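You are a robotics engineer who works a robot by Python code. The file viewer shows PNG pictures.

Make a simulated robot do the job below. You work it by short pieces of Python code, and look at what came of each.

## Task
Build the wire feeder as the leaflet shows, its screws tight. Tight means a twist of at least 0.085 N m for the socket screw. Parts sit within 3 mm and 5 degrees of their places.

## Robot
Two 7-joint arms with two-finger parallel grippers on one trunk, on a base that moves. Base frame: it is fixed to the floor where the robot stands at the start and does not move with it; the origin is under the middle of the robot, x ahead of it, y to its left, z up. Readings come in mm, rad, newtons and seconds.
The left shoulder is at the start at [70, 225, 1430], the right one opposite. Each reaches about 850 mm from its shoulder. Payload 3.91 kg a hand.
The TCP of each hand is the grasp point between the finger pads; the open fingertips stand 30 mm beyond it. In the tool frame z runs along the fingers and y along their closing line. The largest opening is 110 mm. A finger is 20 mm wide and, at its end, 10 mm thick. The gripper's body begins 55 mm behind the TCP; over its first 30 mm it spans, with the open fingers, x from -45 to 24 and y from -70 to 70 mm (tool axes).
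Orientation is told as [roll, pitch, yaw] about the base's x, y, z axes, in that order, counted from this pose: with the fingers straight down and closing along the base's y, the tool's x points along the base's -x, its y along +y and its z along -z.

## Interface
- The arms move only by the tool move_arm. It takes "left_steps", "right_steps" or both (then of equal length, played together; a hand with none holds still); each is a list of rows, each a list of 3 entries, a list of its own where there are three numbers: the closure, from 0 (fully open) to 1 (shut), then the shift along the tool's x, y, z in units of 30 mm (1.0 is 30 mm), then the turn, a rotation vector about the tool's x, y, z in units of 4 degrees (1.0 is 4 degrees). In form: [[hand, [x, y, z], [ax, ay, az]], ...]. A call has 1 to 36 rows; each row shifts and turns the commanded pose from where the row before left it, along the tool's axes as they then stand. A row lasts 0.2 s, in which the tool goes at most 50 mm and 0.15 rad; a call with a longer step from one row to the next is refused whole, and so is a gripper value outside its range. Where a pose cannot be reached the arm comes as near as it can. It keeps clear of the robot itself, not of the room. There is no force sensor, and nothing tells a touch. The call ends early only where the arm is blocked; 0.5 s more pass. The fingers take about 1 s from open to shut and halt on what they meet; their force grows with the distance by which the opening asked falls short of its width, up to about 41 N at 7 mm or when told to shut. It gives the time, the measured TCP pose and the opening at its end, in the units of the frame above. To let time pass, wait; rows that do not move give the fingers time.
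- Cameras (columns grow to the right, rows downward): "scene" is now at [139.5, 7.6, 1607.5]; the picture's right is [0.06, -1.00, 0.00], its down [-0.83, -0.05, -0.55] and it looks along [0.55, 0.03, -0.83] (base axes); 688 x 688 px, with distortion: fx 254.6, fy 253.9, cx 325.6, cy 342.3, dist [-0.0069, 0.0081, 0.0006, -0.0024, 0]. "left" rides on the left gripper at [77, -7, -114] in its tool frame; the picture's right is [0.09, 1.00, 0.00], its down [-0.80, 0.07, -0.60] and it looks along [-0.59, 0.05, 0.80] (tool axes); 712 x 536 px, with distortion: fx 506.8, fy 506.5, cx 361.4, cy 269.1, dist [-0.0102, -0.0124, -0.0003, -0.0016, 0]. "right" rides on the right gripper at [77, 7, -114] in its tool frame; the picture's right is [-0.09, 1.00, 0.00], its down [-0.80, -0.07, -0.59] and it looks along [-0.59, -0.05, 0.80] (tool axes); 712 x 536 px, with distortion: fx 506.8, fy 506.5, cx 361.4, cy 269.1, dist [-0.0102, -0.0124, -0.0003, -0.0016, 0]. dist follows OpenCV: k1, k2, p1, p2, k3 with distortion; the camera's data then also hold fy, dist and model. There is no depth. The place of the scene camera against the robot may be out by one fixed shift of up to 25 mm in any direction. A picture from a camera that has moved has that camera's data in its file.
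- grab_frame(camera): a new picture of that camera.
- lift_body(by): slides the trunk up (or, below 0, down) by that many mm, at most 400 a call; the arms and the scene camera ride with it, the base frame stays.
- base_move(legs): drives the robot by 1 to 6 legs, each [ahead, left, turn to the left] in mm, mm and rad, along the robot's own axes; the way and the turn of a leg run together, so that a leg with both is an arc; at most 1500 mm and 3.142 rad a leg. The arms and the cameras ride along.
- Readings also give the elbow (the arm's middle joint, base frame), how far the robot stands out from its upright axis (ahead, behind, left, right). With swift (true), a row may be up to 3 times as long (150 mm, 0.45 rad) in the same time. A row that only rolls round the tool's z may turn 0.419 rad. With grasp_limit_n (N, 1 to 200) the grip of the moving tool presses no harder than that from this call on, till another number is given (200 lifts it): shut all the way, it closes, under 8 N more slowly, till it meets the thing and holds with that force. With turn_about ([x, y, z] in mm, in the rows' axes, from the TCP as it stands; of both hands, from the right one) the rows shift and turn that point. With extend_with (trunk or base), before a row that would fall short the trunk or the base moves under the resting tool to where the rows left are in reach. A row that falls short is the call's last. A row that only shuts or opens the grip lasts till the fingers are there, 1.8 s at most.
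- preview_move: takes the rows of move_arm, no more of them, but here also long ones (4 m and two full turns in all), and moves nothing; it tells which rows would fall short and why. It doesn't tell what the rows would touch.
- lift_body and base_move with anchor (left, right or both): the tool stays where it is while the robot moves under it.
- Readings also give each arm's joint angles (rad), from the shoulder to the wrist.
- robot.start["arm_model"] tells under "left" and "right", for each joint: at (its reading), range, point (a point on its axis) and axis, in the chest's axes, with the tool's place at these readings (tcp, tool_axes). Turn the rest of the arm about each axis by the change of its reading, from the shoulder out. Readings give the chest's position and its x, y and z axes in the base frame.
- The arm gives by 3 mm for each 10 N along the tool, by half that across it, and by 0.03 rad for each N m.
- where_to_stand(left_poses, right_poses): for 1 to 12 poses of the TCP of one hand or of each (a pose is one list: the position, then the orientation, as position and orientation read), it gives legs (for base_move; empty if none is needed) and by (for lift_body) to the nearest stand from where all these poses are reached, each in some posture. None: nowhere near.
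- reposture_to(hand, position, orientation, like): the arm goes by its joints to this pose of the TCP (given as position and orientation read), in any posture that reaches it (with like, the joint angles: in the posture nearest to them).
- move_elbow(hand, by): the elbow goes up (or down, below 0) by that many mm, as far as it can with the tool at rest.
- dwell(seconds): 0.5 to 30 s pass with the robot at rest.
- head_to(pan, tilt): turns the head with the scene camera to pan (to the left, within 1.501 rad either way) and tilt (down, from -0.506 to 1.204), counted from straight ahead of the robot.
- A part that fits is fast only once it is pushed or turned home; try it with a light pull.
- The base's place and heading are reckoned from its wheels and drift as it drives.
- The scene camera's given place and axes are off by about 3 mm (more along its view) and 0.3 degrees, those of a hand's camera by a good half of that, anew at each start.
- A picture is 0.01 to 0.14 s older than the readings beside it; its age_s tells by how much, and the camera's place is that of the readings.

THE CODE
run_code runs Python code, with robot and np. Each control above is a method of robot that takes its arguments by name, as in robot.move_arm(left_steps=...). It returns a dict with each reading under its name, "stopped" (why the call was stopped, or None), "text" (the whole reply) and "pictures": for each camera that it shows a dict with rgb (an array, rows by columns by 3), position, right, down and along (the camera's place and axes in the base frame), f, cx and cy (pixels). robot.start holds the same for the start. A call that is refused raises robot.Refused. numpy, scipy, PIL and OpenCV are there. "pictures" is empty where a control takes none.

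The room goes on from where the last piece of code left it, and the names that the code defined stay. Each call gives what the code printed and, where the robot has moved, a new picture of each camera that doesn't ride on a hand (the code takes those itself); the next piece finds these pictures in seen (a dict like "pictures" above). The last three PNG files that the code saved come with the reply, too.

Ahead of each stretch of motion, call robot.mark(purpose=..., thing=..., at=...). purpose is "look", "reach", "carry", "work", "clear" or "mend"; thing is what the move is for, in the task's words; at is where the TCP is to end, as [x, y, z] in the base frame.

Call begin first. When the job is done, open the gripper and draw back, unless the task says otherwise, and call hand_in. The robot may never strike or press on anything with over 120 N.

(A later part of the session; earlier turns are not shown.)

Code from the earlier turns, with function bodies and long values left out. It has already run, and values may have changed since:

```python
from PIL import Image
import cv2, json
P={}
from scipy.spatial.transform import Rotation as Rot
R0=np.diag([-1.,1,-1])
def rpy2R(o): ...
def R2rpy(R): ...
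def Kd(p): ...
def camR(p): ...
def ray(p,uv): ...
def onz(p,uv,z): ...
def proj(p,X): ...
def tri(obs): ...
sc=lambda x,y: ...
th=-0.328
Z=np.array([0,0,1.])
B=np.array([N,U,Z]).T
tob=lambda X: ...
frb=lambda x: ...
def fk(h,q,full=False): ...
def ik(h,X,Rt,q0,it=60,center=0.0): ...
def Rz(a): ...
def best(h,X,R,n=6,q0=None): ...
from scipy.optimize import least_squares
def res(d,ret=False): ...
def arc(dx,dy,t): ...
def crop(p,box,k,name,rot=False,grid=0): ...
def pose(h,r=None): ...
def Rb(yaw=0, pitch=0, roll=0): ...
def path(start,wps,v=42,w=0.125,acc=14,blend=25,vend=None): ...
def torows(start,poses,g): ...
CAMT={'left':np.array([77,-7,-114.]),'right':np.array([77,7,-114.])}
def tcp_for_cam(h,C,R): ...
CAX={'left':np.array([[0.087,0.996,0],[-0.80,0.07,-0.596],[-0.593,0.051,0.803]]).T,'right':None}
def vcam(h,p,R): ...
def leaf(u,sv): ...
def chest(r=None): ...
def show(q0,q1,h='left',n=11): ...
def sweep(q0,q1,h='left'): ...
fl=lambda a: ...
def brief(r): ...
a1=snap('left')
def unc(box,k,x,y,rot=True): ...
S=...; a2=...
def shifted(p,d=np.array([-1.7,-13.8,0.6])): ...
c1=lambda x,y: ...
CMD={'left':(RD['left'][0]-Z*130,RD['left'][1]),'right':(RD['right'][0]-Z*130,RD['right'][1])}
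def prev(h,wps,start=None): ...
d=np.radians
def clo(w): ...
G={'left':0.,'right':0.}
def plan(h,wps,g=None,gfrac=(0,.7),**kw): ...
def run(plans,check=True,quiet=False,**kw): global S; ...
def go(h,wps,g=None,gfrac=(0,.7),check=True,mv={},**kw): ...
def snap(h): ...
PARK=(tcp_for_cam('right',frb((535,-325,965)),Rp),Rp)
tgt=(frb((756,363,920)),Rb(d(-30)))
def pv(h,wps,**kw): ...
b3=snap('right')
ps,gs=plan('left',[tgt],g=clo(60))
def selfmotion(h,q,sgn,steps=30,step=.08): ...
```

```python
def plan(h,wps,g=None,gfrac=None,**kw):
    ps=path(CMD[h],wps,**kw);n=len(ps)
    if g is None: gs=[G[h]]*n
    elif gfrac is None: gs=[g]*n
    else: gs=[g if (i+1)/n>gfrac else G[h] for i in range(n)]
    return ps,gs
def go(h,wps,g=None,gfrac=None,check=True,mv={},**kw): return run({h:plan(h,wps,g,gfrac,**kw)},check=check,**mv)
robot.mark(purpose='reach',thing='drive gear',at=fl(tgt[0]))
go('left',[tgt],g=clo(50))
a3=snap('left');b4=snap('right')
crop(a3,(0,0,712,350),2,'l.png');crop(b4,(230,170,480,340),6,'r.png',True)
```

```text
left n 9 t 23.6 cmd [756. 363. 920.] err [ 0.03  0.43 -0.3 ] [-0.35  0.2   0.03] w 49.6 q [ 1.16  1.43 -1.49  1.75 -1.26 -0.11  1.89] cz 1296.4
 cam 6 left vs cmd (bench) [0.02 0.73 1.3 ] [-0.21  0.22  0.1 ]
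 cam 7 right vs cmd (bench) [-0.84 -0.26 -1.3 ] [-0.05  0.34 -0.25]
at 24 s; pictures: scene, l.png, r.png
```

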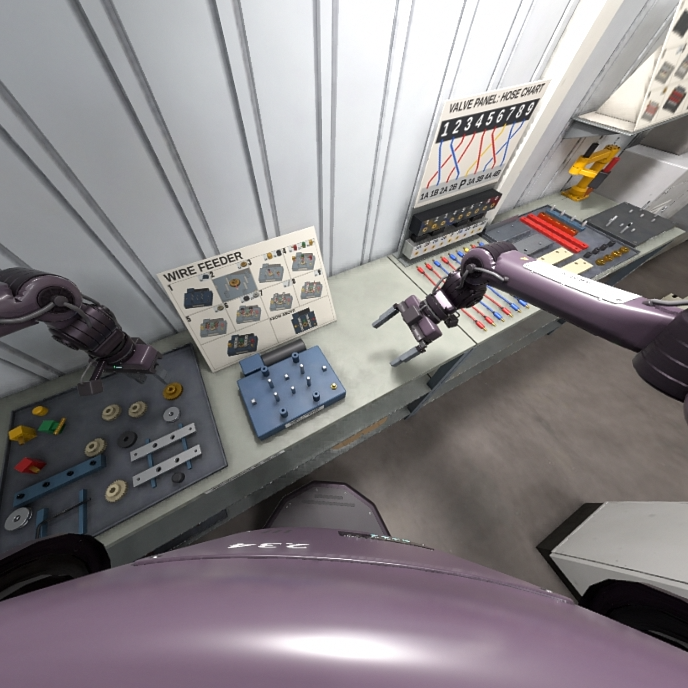

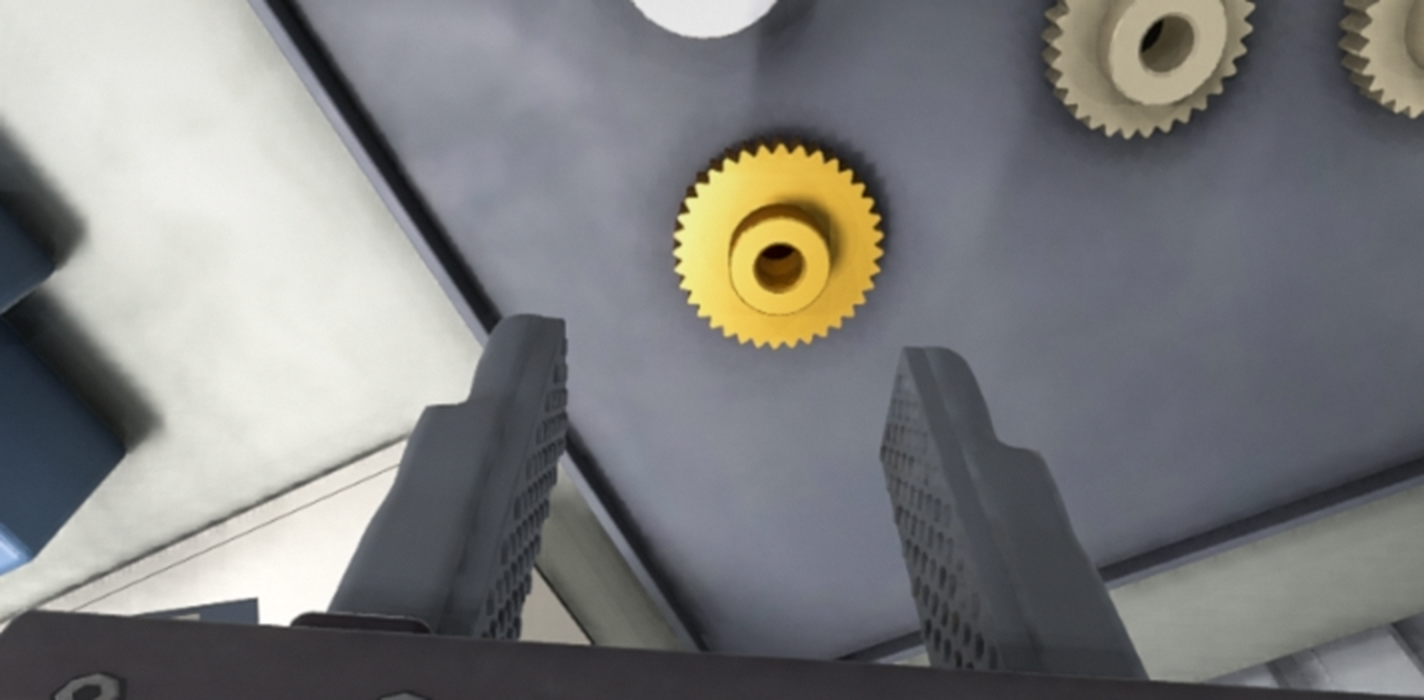

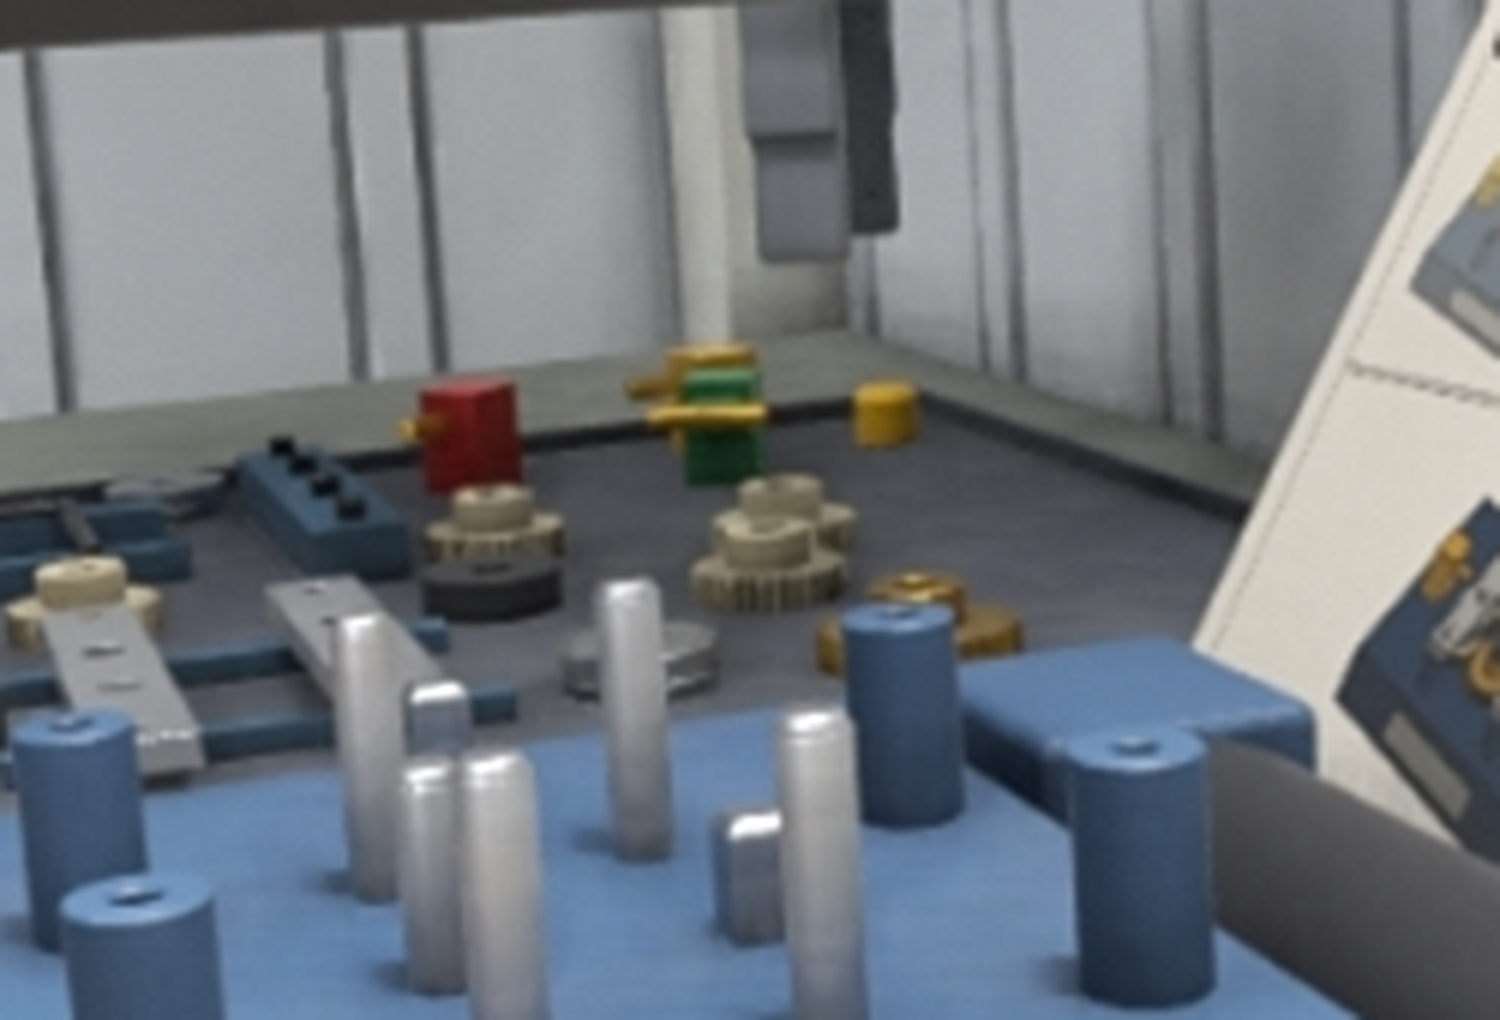

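```python
from PIL import ImageDraw
def view(p,box,k,name,pts=(),lines=(),rot=False,gain=1.0,gamma=1.0,ticks=True):
    a=p['rgb'].astype(float)
    if gain!=1 or gamma!=1: a=255*np.clip(a*gain/255,0,1)**gamma
    im=Image.fromarray(a.astype(np.uint8)).crop(box).resize(((box[2]-box[0])*k,(box[3]-box[1])*k),Image.BICUBIC)
    W,H=im.size
    if rot: im=im.rotate(180)
    f=(lambda uv:(W-(uv[0]+.5-box[0])*k,H-(uv[1]+.5-box[1])*k)) if rot else (lambda uv:((uv[0]+.5-box[0])*k,(uv[1]+.5-box[1])*k))
    dr=ImageDraw.Draw(im)
    for uv in pts:
        x,y=f(uv);dr.line([x-6,y,x+6,y],fill=(255,0,255));dr.line([x,y-6,x,y+6],fill=(255,0,255))
    for ln in lines: dr.line([f(uv) for uv in ln],fill=(255,0,0),width=1)
    if name: im.save(name)
    return im
def circ(c,r,n=48,R=None):
    a=np.linspace(0,2*np.pi,n+1);v=np.c_[np.cos(a),np.sin(a),0*a]*r
    return np.array(c)+(v if R is None else v@R.T)
T0=vcam('left',np.zeros(3),np.eye(3))
w=a3['w']
tp=[[x,y*w/2,30] for x in(-10,10) for y in(-1,1)]
print(proj(T0,tp))
view(a3,(220,60,520,260),5,'l.png',pts=proj(T0,tp))
X,e=tri([(a3,(779.5/2-.5,266.5/2-.5)),(b4,unc((230,170,480,340),6,915,583))]);print(tob(X),e)
X,e=tri([(a3,(1167/2-.5,43/2-.5)),(b4,unc((230,170,480,340),6,765,527))]);print(tob(X),e)
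```

```text
[[284.25 216.02]
 [433.64 227.12]
 [283.98 159.5 ]
 [444.6  172.41]]
[772.02 369.36 807.19] [0.13604145680955407, 0.13604145680977858]
[761.17 460.93 807.47] [0.09386606439938383, 0.09386606439979003]
at 24 s; pictures: l.png
```

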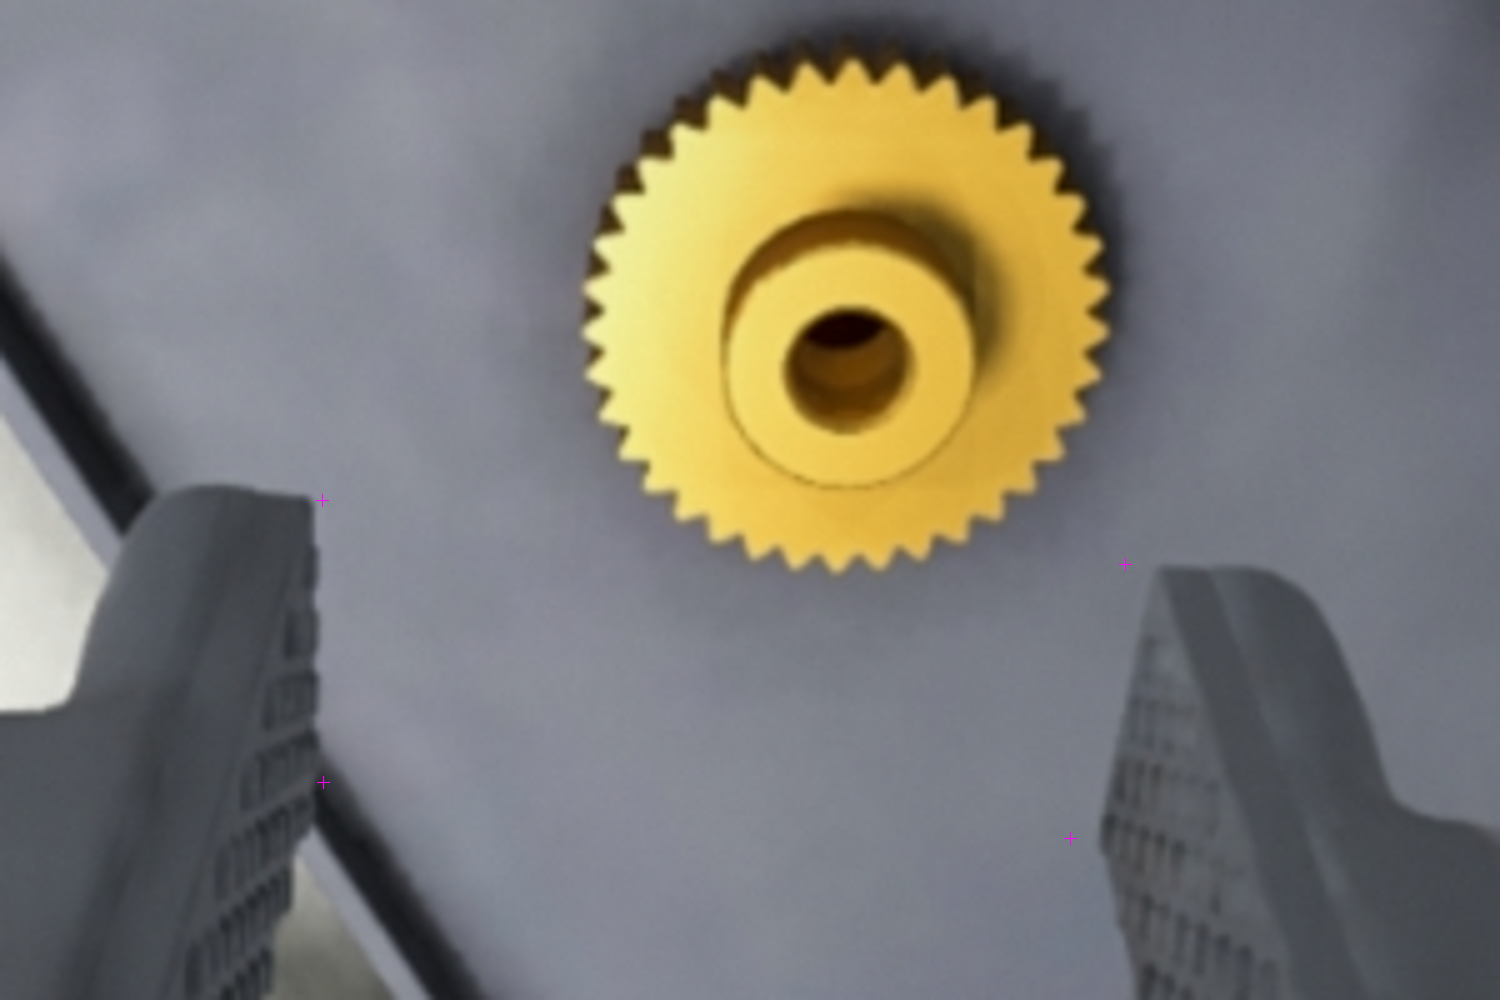

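```python
def tile(ims,name,cols=None):
    cols=cols or len(ims);rows=(len(ims)+cols-1)//cols;w=max(i.size[0] for i in ims);h=max(i.size[1] for i in ims)
    o=Image.new('RGB',(w*cols,h*rows))
    for k,i in enumerate(ims):o.paste(i,((k%cols)*w,(k//cols)*h))
    o.save(name)
tp=[[x,y*110/2,30] for x in(-10,10) for y in(-1,1)];pp=proj(T0,tp);print(pp)
tile([view(a2,(140,130,220,260),8,None,pts=pp),view(a2,(510,160,590,290),8,None,pts=pp)],'l.png')
tp=[[x,y*50/2,30] for x in(-10,10) for y in(-1,1)];pp=proj(T0,tp);print(pp)
tile([view(a3,(230,130,310,260),8,None,pts=pp,gamma=.7),view(a3,(420,140,500,270),8,None,pts=pp,gamma=.7)],'r.png')
```

```text
[[190.99 209.14]
 [522.04 233.72]
 [183.55 151.56]
 [539.4  180.15]]
[[283.64 215.97]
 [434.23 227.16]
 [283.32 159.45]
 [445.24 172.46]]
at 24 s; pictures: l.png, r.png
```

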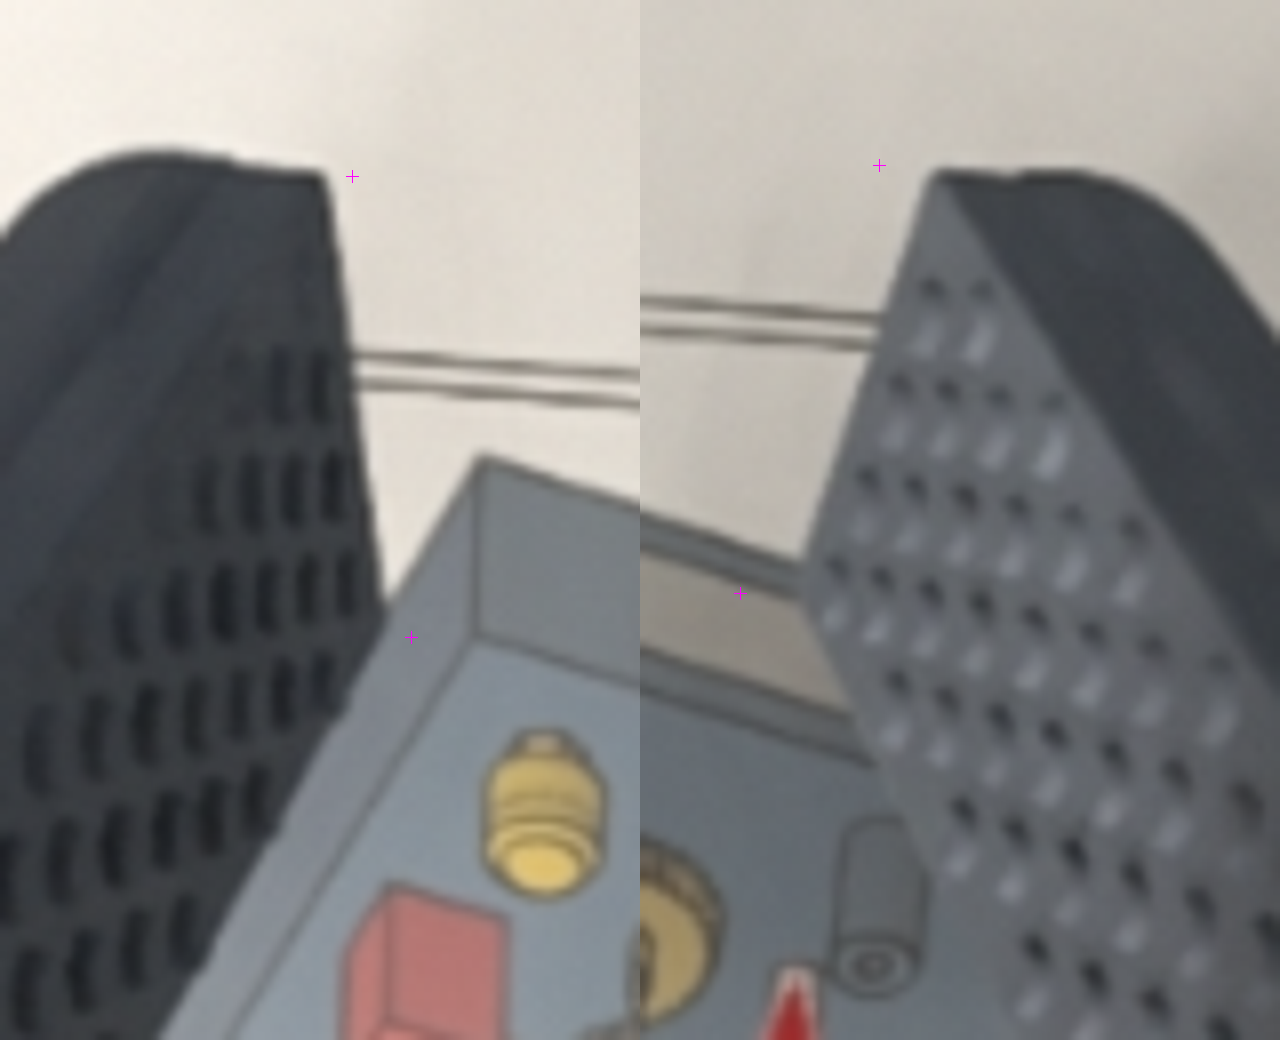

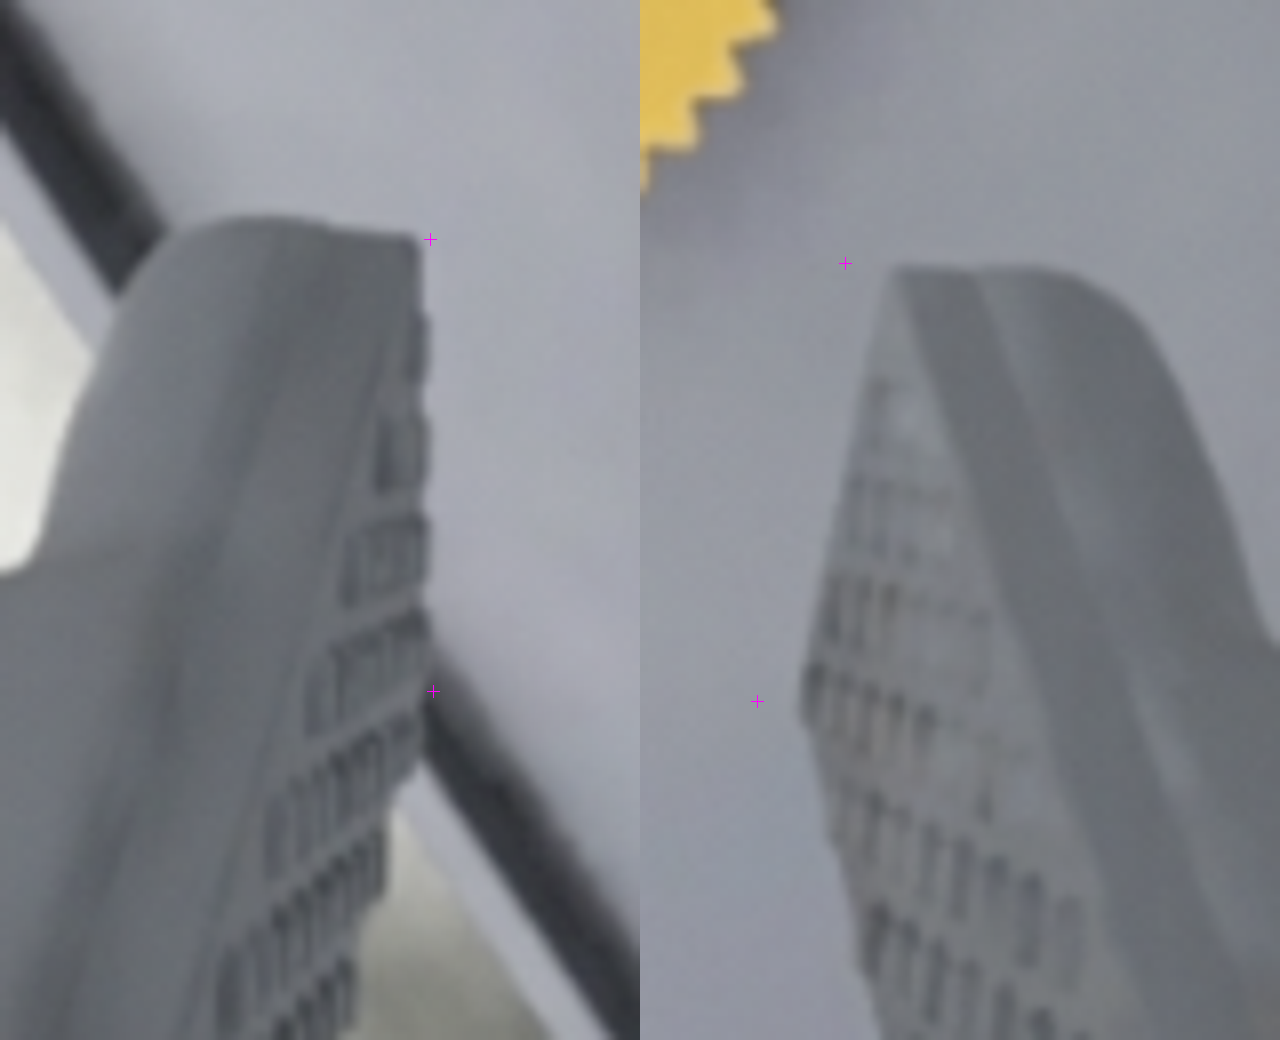

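```python
def gray(p): return cv2.cvtColor(p['rgb'],cv2.COLOR_RGB2GRAY).astype(np.float32)
def shift(p,q,box):
    a=gray(p)[box[1]:box[3],box[0]:box[2]];b=gray(q)[box[1]:box[3],box[0]:box[2]]
    M=np.eye(2,3,dtype=np.float32)
    cc,M=cv2.findTransformECC(a,b,M,cv2.MOTION_TRANSLATION,(3,100,1e-5),None,3);return M[:,2],cc
for box in[(330,100,460,160),(330,160,470,230),(350,230,480,290)]: print(shift(b3,b4,box))
X=frb((600,-38,840));print(proj(b3,X),proj(b4,X))
# edge-based circle fitting helpers
from scipy.ndimage import map_coordinates,gaussian_filter
def edgefit(p,c,r,ang=(0,360),rng_px=4,pol=0,fitr=True,ch=None,n=72,Rc_=None,iters=2,verbose=False):
    """fit a horizontal circle (centre xy, radius) at height c[2] to image edges"""
    img=p['rgb'].astype(float);img=gaussian_filter(img,(0.6,0.6,0));c=np.array(c,float)
    for it in range(iters):
        a=np.radians(np.concatenate([np.linspace(x,y,max(4,int(n*(y-x)/360)),endpoint=False) for x,y in (ang if hasattr(ang[0],'__len__') else [ang])]))
        v=np.c_[np.cos(a+th),np.sin(a+th),0*a]
        uv=proj(p,c+v*r);nn=proj(p,c+v*(r+.5))-uv;nn/=np.linalg.norm(nn,axis=1)[:,None]
        t=np.arange(-rng_px,rng_px+.01,.125);E=[];Wt=[]
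        for u0,n0 in zip(uv,nn):
            xy=u0+t[:,None]*n0
            pr=np.stack([map_coordinates(img[...,k],[xy[:,1],xy[:,0]],order=3,prefilter=False,mode='nearest') for k in range(3)],1)
            g=np.gradient(pr,axis=0)*8
            g=np.linalg.norm(g,axis=1) if pol==0 else pol*(g@(np.ones(3)/1.73 if ch is None else np.array(ch)))
            i=np.argmax(g[2:-2])+2;E.append(u0+t[i]*n0);Wt.append(g[i])
        E=np.array(E);Wt=np.array(Wt);ok=Wt>0.25*np.median(Wt)
        Xs=np.array([onz(p,e,c[2]) for e in E[ok]])
        f=least_squares(lambda x:np.hypot(Xs[:,0]-x[0],Xs[:,1]-x[1])-(x[2] if fitr else r),[c[0],c[1],r],loss='soft_l1',f_scale=.1)
        c[:2]=f.x[:2]
        if fitr:r=f.x[2]
        rng_px=max(2,rng_px/2)
    return c,r,float(np.median(np.abs(f.fun))),E[ok]
c0=frb((772.02,369.36,807.2))
for r_ in(5.6,11):
    c_,r2,e,E=edgefit(a3,c0,r_,rng_px=3);print(tob(c_),r2,e)
# teeth outline
m=(a3['rgb'][...,0].astype(int)-a3['rgb'][...,2]>70)&(a3['rgb'][...,0]>150)
cn=max(cv2.findContours(m.astype(np.uint8),cv2.RETR_EXTERNAL,cv2.CHAIN_APPROX_NONE)[0],key=len)[:,0].astype(float)
for z in(797,798,799):
    Xs=np.array([onz(a3,e,z) for e in cn]);f=least_squares(lambda x:np.hypot(Xs[:,0]-x[0],Xs[:,1]-x[1])-x[2],[c0[0],c0[1],23]);print(z,tob([f.x[0],f.x[1],z]),f.x[2],f.fun.max())
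an=np.arctan2(Xs[:,1]-f.x[1],Xs[:,0]-f.x[0]);print(sorted([(round(abs((f.fun*np.exp(1j*k*an)).mean()),3),k) for k in range(20,50)])[-3:])
```

```text
(array([ 0.49, -0.87], dtype=float32), 0.9794448796271912)
(array([ 0.36, -0.08], dtype=float32), 0.9525767313536063)
(array([0.41, 0.35], dtype=float32), 0.9664230307359982)
[[373.77 140.63]] [[371.57 141.71]]
[772.3  369.19 807.2 ] 6.00504423470713 0.06798461176422288
[772.03 369.46 807.2 ] 11.495731535603085 0.06611074391277061
797 [772.38 369.31 797.  ] 24.14919043008693 1.0686455910063088
798 [772.02 369.42 798.  ] 24.047850982637286 1.064161140855397
799 [771.66 369.53 799.  ] 23.94651153512244 1.0596766898788879
[(np.float64(0.06), 37), (np.float64(0.064), 35), (np.float64(0.334), 36)]
at 24 s; pictures: none, as the robot has not moved
```

```python
t_=d(36.4)
for h,sg in(('left',1),('right',-1)):
    a_=sg*d(5);rt=np.array([np.sin(a_),np.cos(a_),0]);al=np.array([-np.sin(t_)*np.cos(a_),np.sin(t_)*np.sin(a_),np.cos(t_)])
    CAX[h]=np.array([rt,np.cross(al,rt),al]).T
for p in(P['left'],a1,a2,a3):
    R=p['cmd'][1] if 'cmd' in p else (Rb(0,d(30)) if 'h' in p else R0)
    print(np.degrees(Rot.from_matrix(camR(p)@(R@CAX['left']).T).as_rotvec())@B)
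MOUNT={'t':CAMT['left']+np.array([-0.6,-0.55,1.3]),'R':CAX['left'].copy()}
def lcam(p,tool=False,pose_=None):
    t,R=(np.zeros(3),np.eye(3)) if tool else (pose_ or p['cmd'])
    c=dict(p);M=R@MOUNT['R'];c.update(position=t+R@MOUNT['t'],right=M[:,0],down=M[:,1],along=M[:,2]);return c
c_,r2,e,E=edgefit(lcam(a3),c0,11.5,rng_px=4);print(tob(c_),r2,e)
robot.mark(purpose='reach',thing='drive gear',at=fl([c_[0],c_[1],831]))
Rg=Rb(d(-30))
go('left',[(np.r_[c_[:2],870],Rg),(np.r_[c_[:2],831],Rg)],g=clo(40),v=30,acc=10,vend=5)
a4=snap('left')
c2,r2,e,E=edgefit(lcam(a4),c_,6,rng_px=6);print(tob(c2),r2,e)
view(a4,(220,60,520,300),5,'l.png',pts=E)
```

```text
[-0.05 -0.08  0.  ]
[ 0.03 -0.03  0.24]
[ 0.07 -0.03  0.14]
[-0.25  0.05  0.05]
[771.43 369.21 807.2 ] 11.36053918590873 0.06371963108579237
left n 7 t 25.3 cmd [771.43 369.21 831.  ] err [-0.46  1.53 -0.1 ] [-0.29  0.3   0.03] w 40.0 q [ 1.01  1.28 -1.55  1.51 -1.04 -0.12  1.78] cz 1296.4
 cam 8 left vs cmd (bench) [-0.87  0.52  0.3 ] [-0.19  0.12  0.03]
[770.03 369.31 807.2 ] 5.583624937999645 0.4451417584934365
at 25 s; pictures: scene, l.png
```

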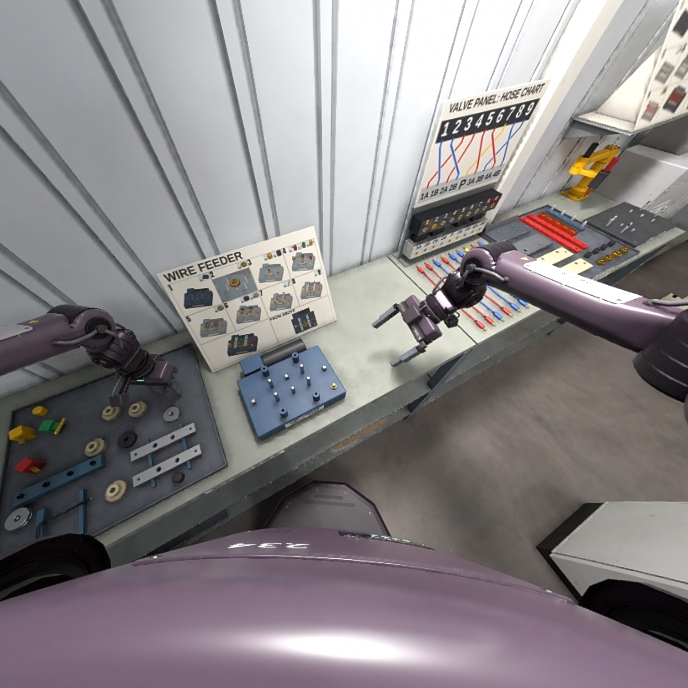

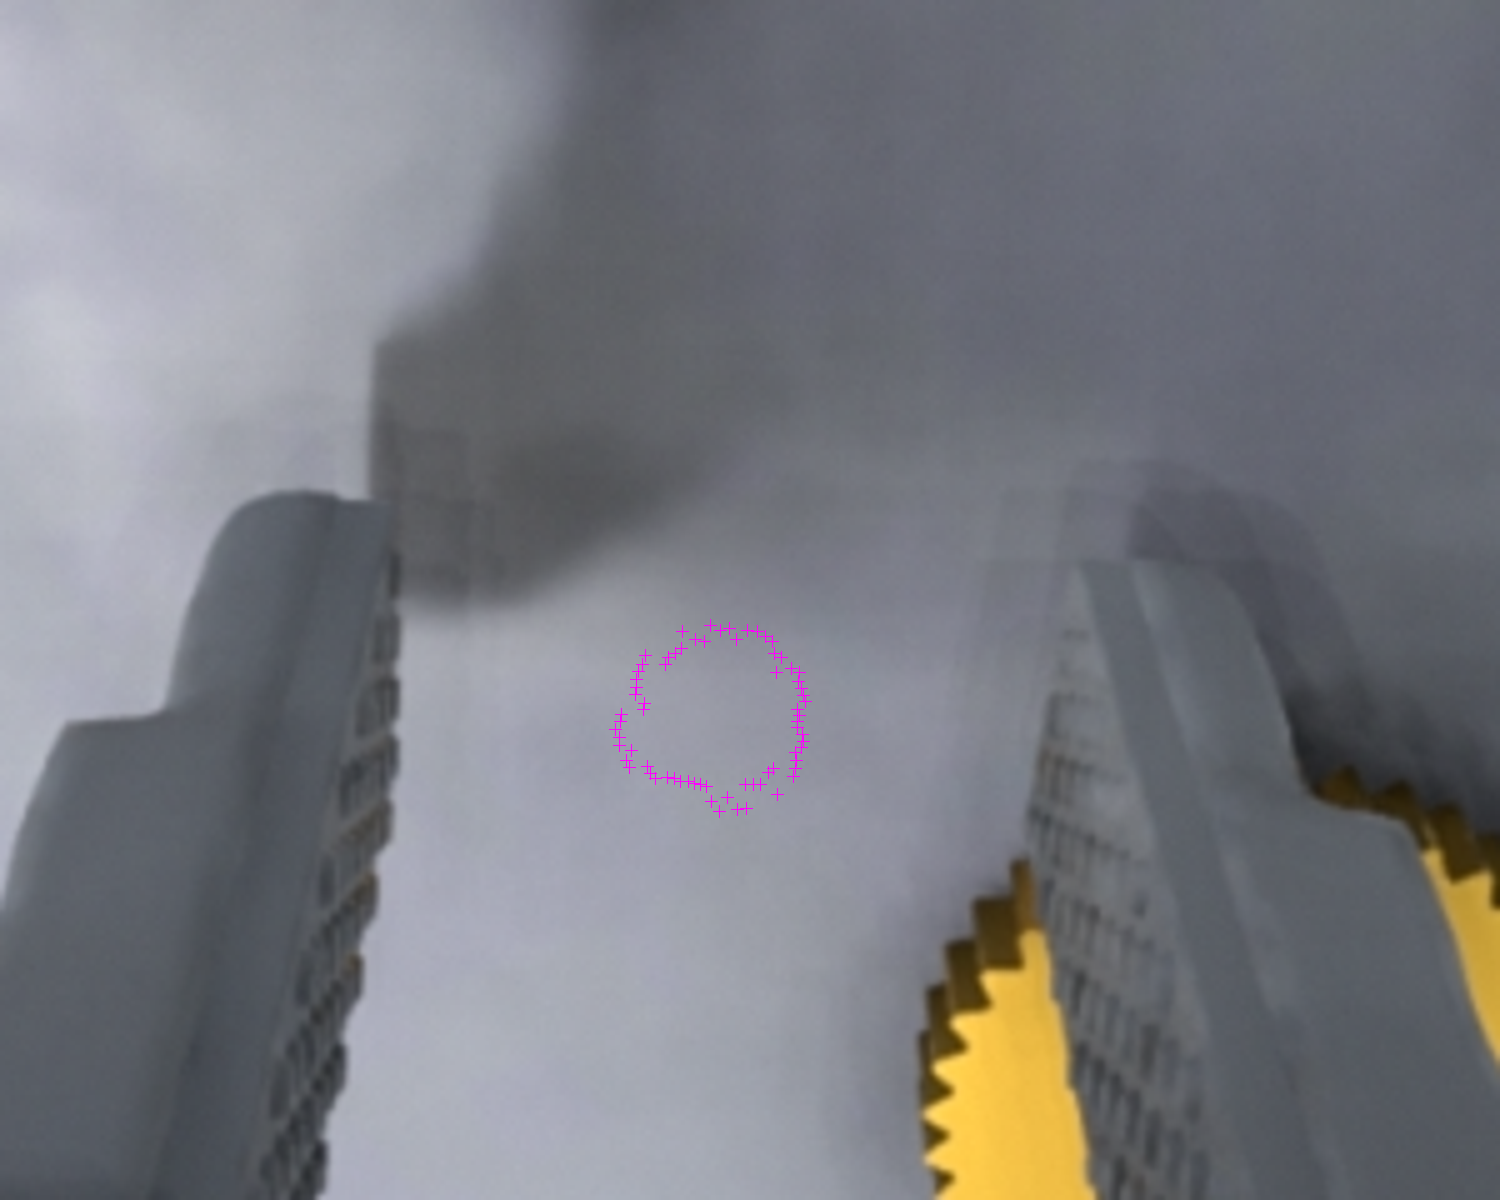

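```python
a5=snap('left');b5=snap('right')
view(a5,(0,0,712,400),2,'l.png')
tile([view(b,(230,170,400,290),6,None,rot=True) for b in(b4,b5)],'r.png',cols=1)
print(S['text'])
ps=path((frb((756,363,920)),Rg),[(np.r_[c_[:2],870],Rg),(np.r_[c_[:2],831],Rg)],v=30,acc=10,vend=5)
print(np.array([tob(p) for p,R in ps]))
```

```text
cam 9 left vs cmd (bench) [-0.87  0.52  0.3 ] [-0.19  0.12  0.03]
 cam 10 right vs cmd (bench) [-0.94 -0.29 -1.2 ] [ 0.02  0.4  -0.25]
time_s: 25.3
left_position: [849.3, 102.6, 830.9]
left_orientation: [-0.007, 0.002, -0.851]
left_width: 40.0
left_joint angles: [1.011, 1.283, -1.548, 1.51, -1.042, -0.117, 1.78]
left_elbow: [734.3, 323.8, 1240.8]
right_position: [477.7, -368.0, 938.1]
right_orientation: [0.006, -0.781, 1.024]
right_width: 110.1
right_joint angles: [1.309, 0.658, -1.634, 1.166, -1.129, 0.667, 0.22]
right_elbow: [142.1, -373.0, 1229.0]
left joints allow a turn about the tool's z of: [4.887, -1.222]
trunk travel left (down, up): [-795.0, 145.0]
robot x, y, heading: [243.3, 122.8, -0.871]
stands out: [624.0, 265.0, 567.0, 459.0]
chest position: [246.5, 113.6, 1296.4]
chest axes: [[0.6447, -0.7645, -0.0041], [0.7645, 0.6447, -0.001], [0.0035, -0.0025, 1.0]]
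head pan, tilt: [0.061, 0.984]
[[758.1  363.85 913.18]
 [762.97 365.8  897.27]
 [768.64 368.09 875.6 ]
 [770.92 369.   857.55]
 [771.36 369.18 843.96]
 [771.42 369.2  835.09]
 [771.43 369.21 831.  ]]
at 25 s; pictures: l.png, r.png
```

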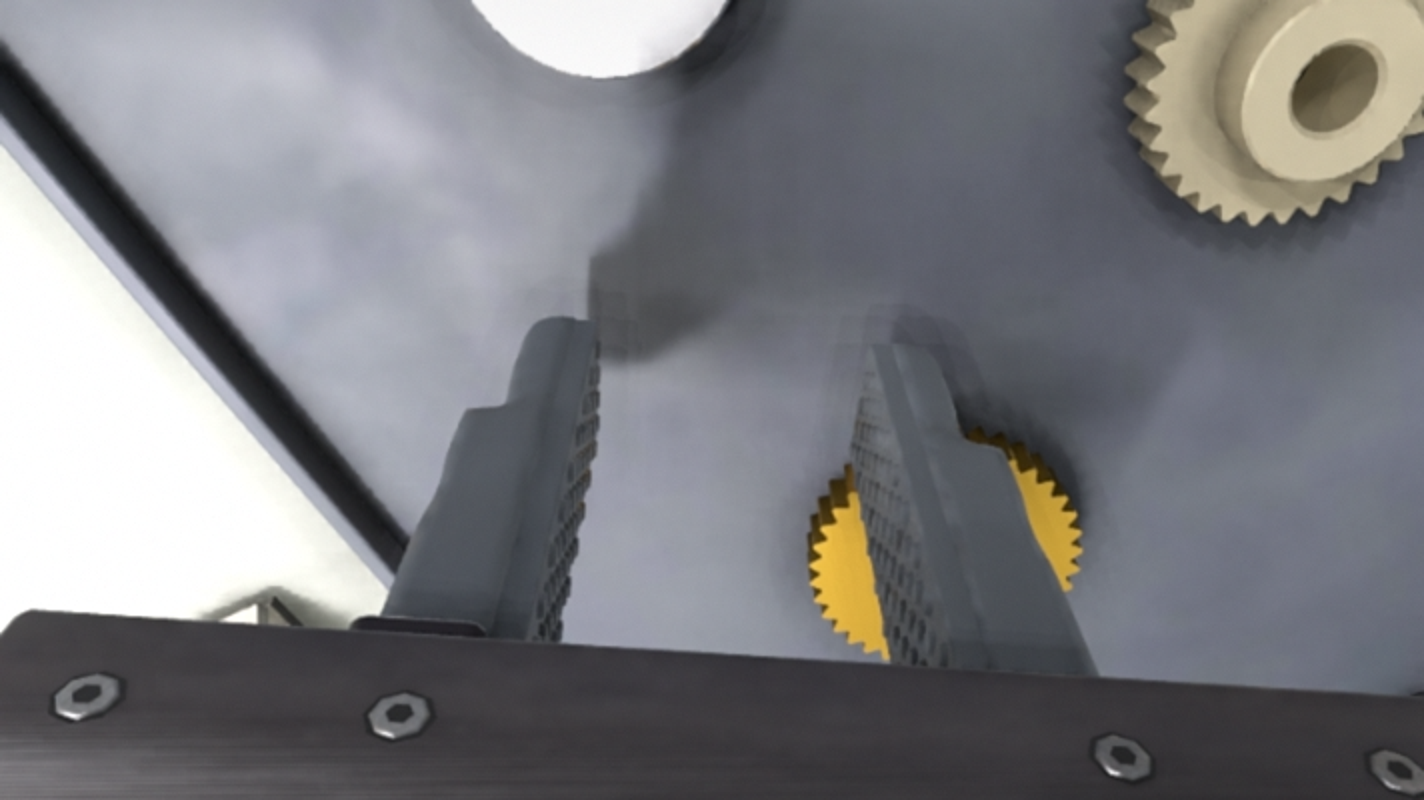

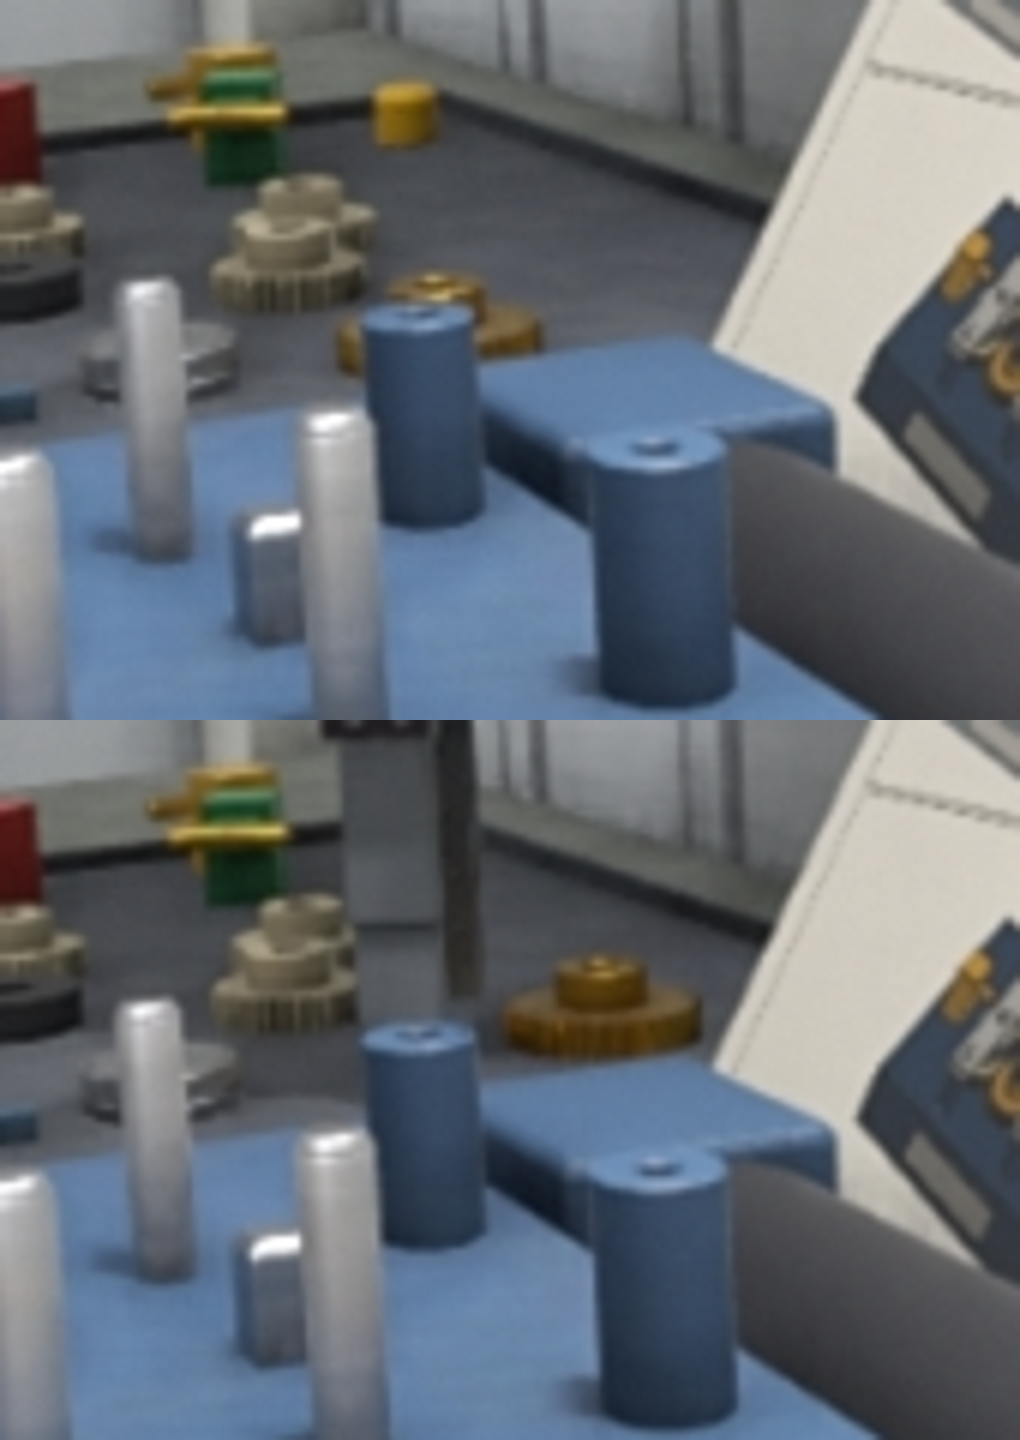

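```python
t,R=CMD['left']
tp=np.array([t+R@[x,y,30] for x in(-10,10) for y in(-30,-20,20,30)])
view(b5,(280,210,350,270),16,'r.png',pts=proj(b5,tp),rot=True,gamma=.7)
# g2 hub from two left views
X,e=tri([(lcam(a3),(1167/2-.5,43/2-.5)),(lcam(a5),(1334/2-.5,87/2-.5))]);print('g2',tob(X),e)
for z in(804,807,810,813):
    X0=onz(lcam(a3),(1167/2-.5,43/2-.5),z);X1=onz(lcam(a5),(1334/2-.5,87/2-.5),z)
    o0=edgefit(lcam(a3),X0,6.2,rng_px=2);o1=edgefit(lcam(a5),X1,6.2,rng_px=4)
    print(z,tob(o0[0]),round(o0[1],2),round(o0[2],2),tob(o1[0]),round(o1[1],2),round(o1[2],2))
X,e=tri([(lcam(a5),(945/2,548/2)),(b5,unc((230,170,400,290),6,601,1000-720+0))]);print(tob(X),e)
```

```text
g2 [762.76 461.11 802.23] [0.2650223262587139, 0.26502232625873257]
804 [762.25 460.69 804.  ] 5.49 0.04 [762.51 460.22 804.  ] 5.47 0.04
807 [761.25 459.82 807.  ] 5.42 0.05 [761.19 458.95 807.  ] 5.35 0.03
810 [760.25 458.96 810.  ] 5.35 0.05 [759.87 457.68 810.  ] 5.25 0.03
813 [759.25 458.09 813.  ] 5.27 0.05 [758.51 456.44 813.  ] 5.16 0.03
[822.35 390.17 796.25] [2.5391523625700656, 2.5391523625701558]
at 25 s; pictures: r.png
```

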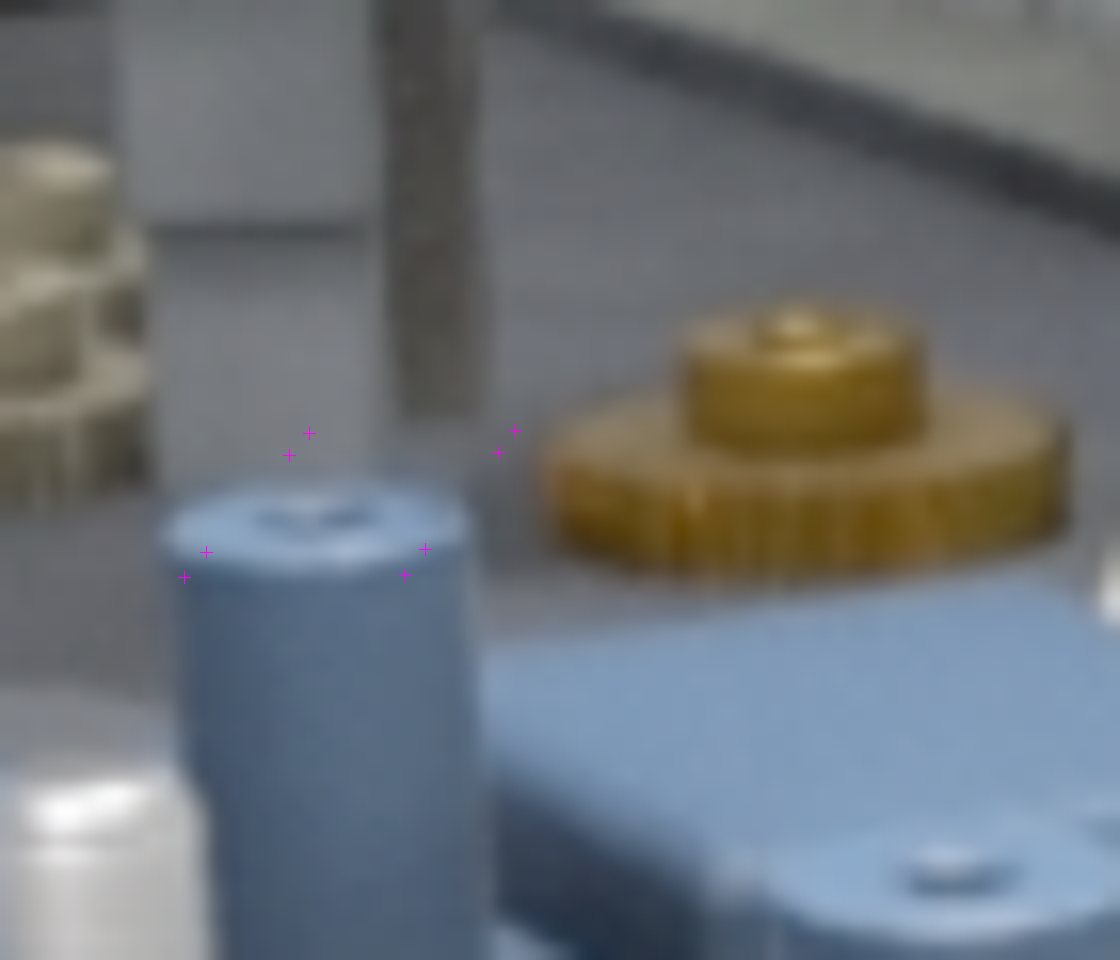

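```python
c5=lcam(a5);im=a5['rgb'].astype(int)
m=((im[...,0]-im[...,2]>90)&(im[...,0]>170)).astype(np.uint8)
cs=[c[:,0].astype(float) for c in cv2.findContours(m,cv2.RETR_EXTERNAL,cv2.CHAIN_APPROX_NONE)[0] if len(c)>30]
cn=np.vstack(cs)
def fit_r(cam,uv,z,c0,r=None,fs=.5):
    Xs=np.array([onz(cam,e,z) for e in uv])
    f=least_squares(lambda x:np.hypot(Xs[:,0]-x[0],Xs[:,1]-x[1])-(x[2] if r is None else r),[c0[0],c0[1],r or 20],loss='cauchy',f_scale=fs)
    return np.r_[f.x[:2],z],f.x[2],f.fun
cg,r_,fun=fit_r(c5,cn,794,frb((822,390,794)),fs=1)
k=np.abs(fun)<1.6;cg,r_,fun=fit_r(c5,cn[k],794,cg,fs=3);print(tob(cg),r_)
m3=(a3['rgb'][...,0].astype(int)-a3['rgb'][...,2]>90)&(a3['rgb'][...,0]>170)
cn3=max(cv2.findContours(m3.astype(np.uint8),cv2.RETR_EXTERNAL,cv2.CHAIN_APPROX_NONE)[0],key=len)[:,0].astype(float)
for z in(791,794,797):
    print(z,fit_r(lcam(a3),cn3,z,c0,fs=3)[1],fit_r(c5,cn[k],z,cg,fs=3)[1])
view(a5,(380,180,580,350),6,'l.png',pts=cn[k][::3],lines=[proj(c5,circ(cg,r_))])
```

```text
[824.83 388.98 794.  ] 23.93381383725727
791 24.04483912863923 24.413558845774958
794 23.745950774977533 23.933813840370846
797 23.44707514387543 23.454072672559697
at 25 s; pictures: l.png
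```

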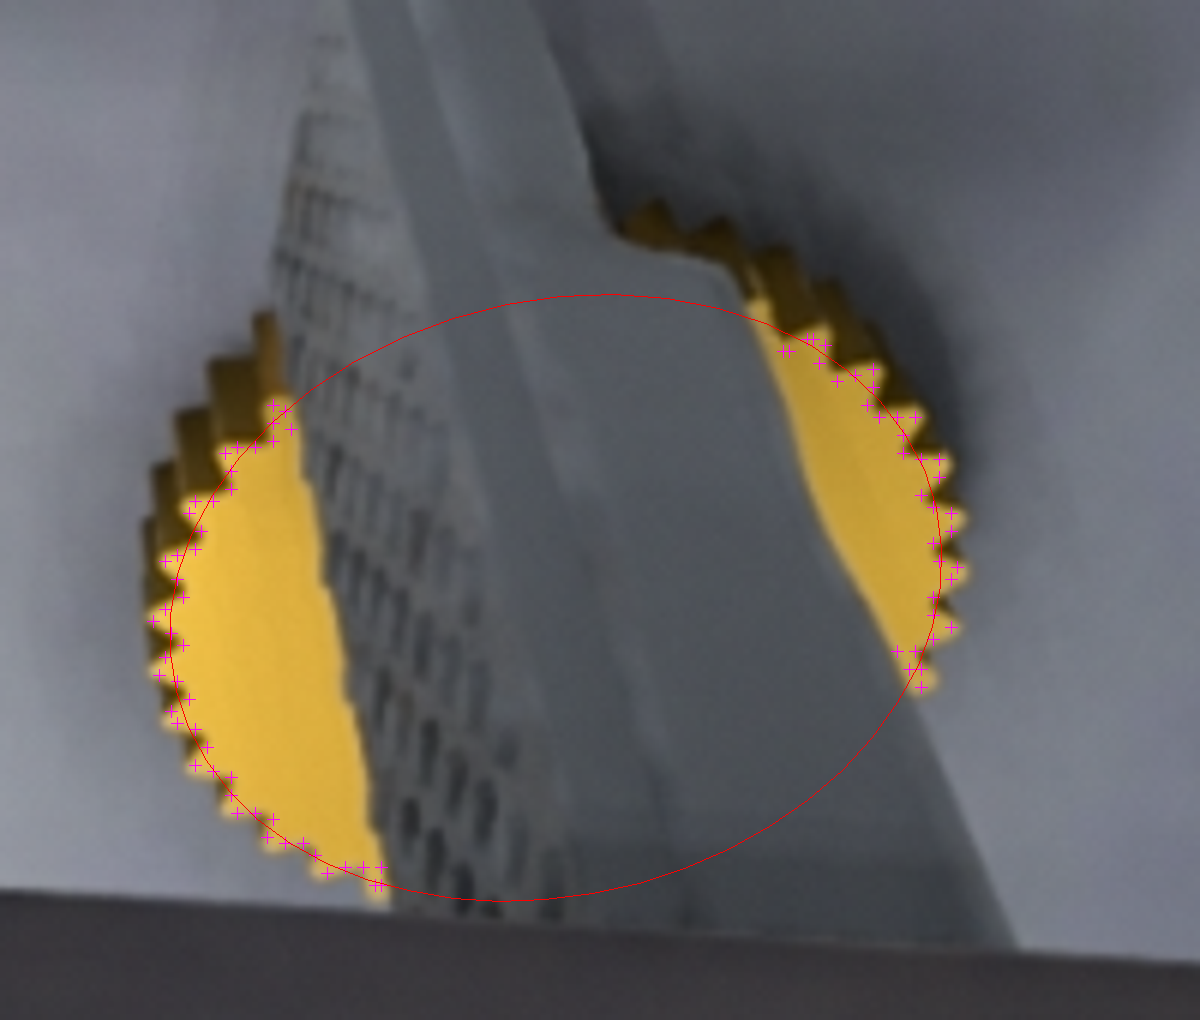

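```python
g_=frb((824,389,0))[:2];p0=CMD['left'][0]
robot.mark(purpose='mend',thing='drive gear',at=fl(np.r_[g_,829]))
go('left',[(p0+Z*24,Rg),(np.r_[g_,855],Rg),(np.r_[g_,829],Rg)],v=22,acc=10,vend=5,blend=14)
a6=snap('left')
c2,r2,e,E=edgefit(lcam(a6),np.r_[g_,804],6,rng_px=6);print(tob(c2),r2,e)
view(a6,(220,60,520,300),5,'l.png',pts=E)
```

```text
left n 8 t 27.2 cmd [824. 389. 829.] err [ 0.24 -0.35  0.  ] [-0.29  0.3   0.03] w 40.0 q [ 1.08  1.19 -1.59  1.24 -1.06 -0.02  1.64] cz 1296.7
 cam 11 left vs cmd (bench) [0.68 0.2  1.1 ] [-0.27  0.27  0.04]
[823.96 390.17 804.  ] 6.874129617121481 0.2895154143110572
at 27 s; pictures: scene, l.png
```

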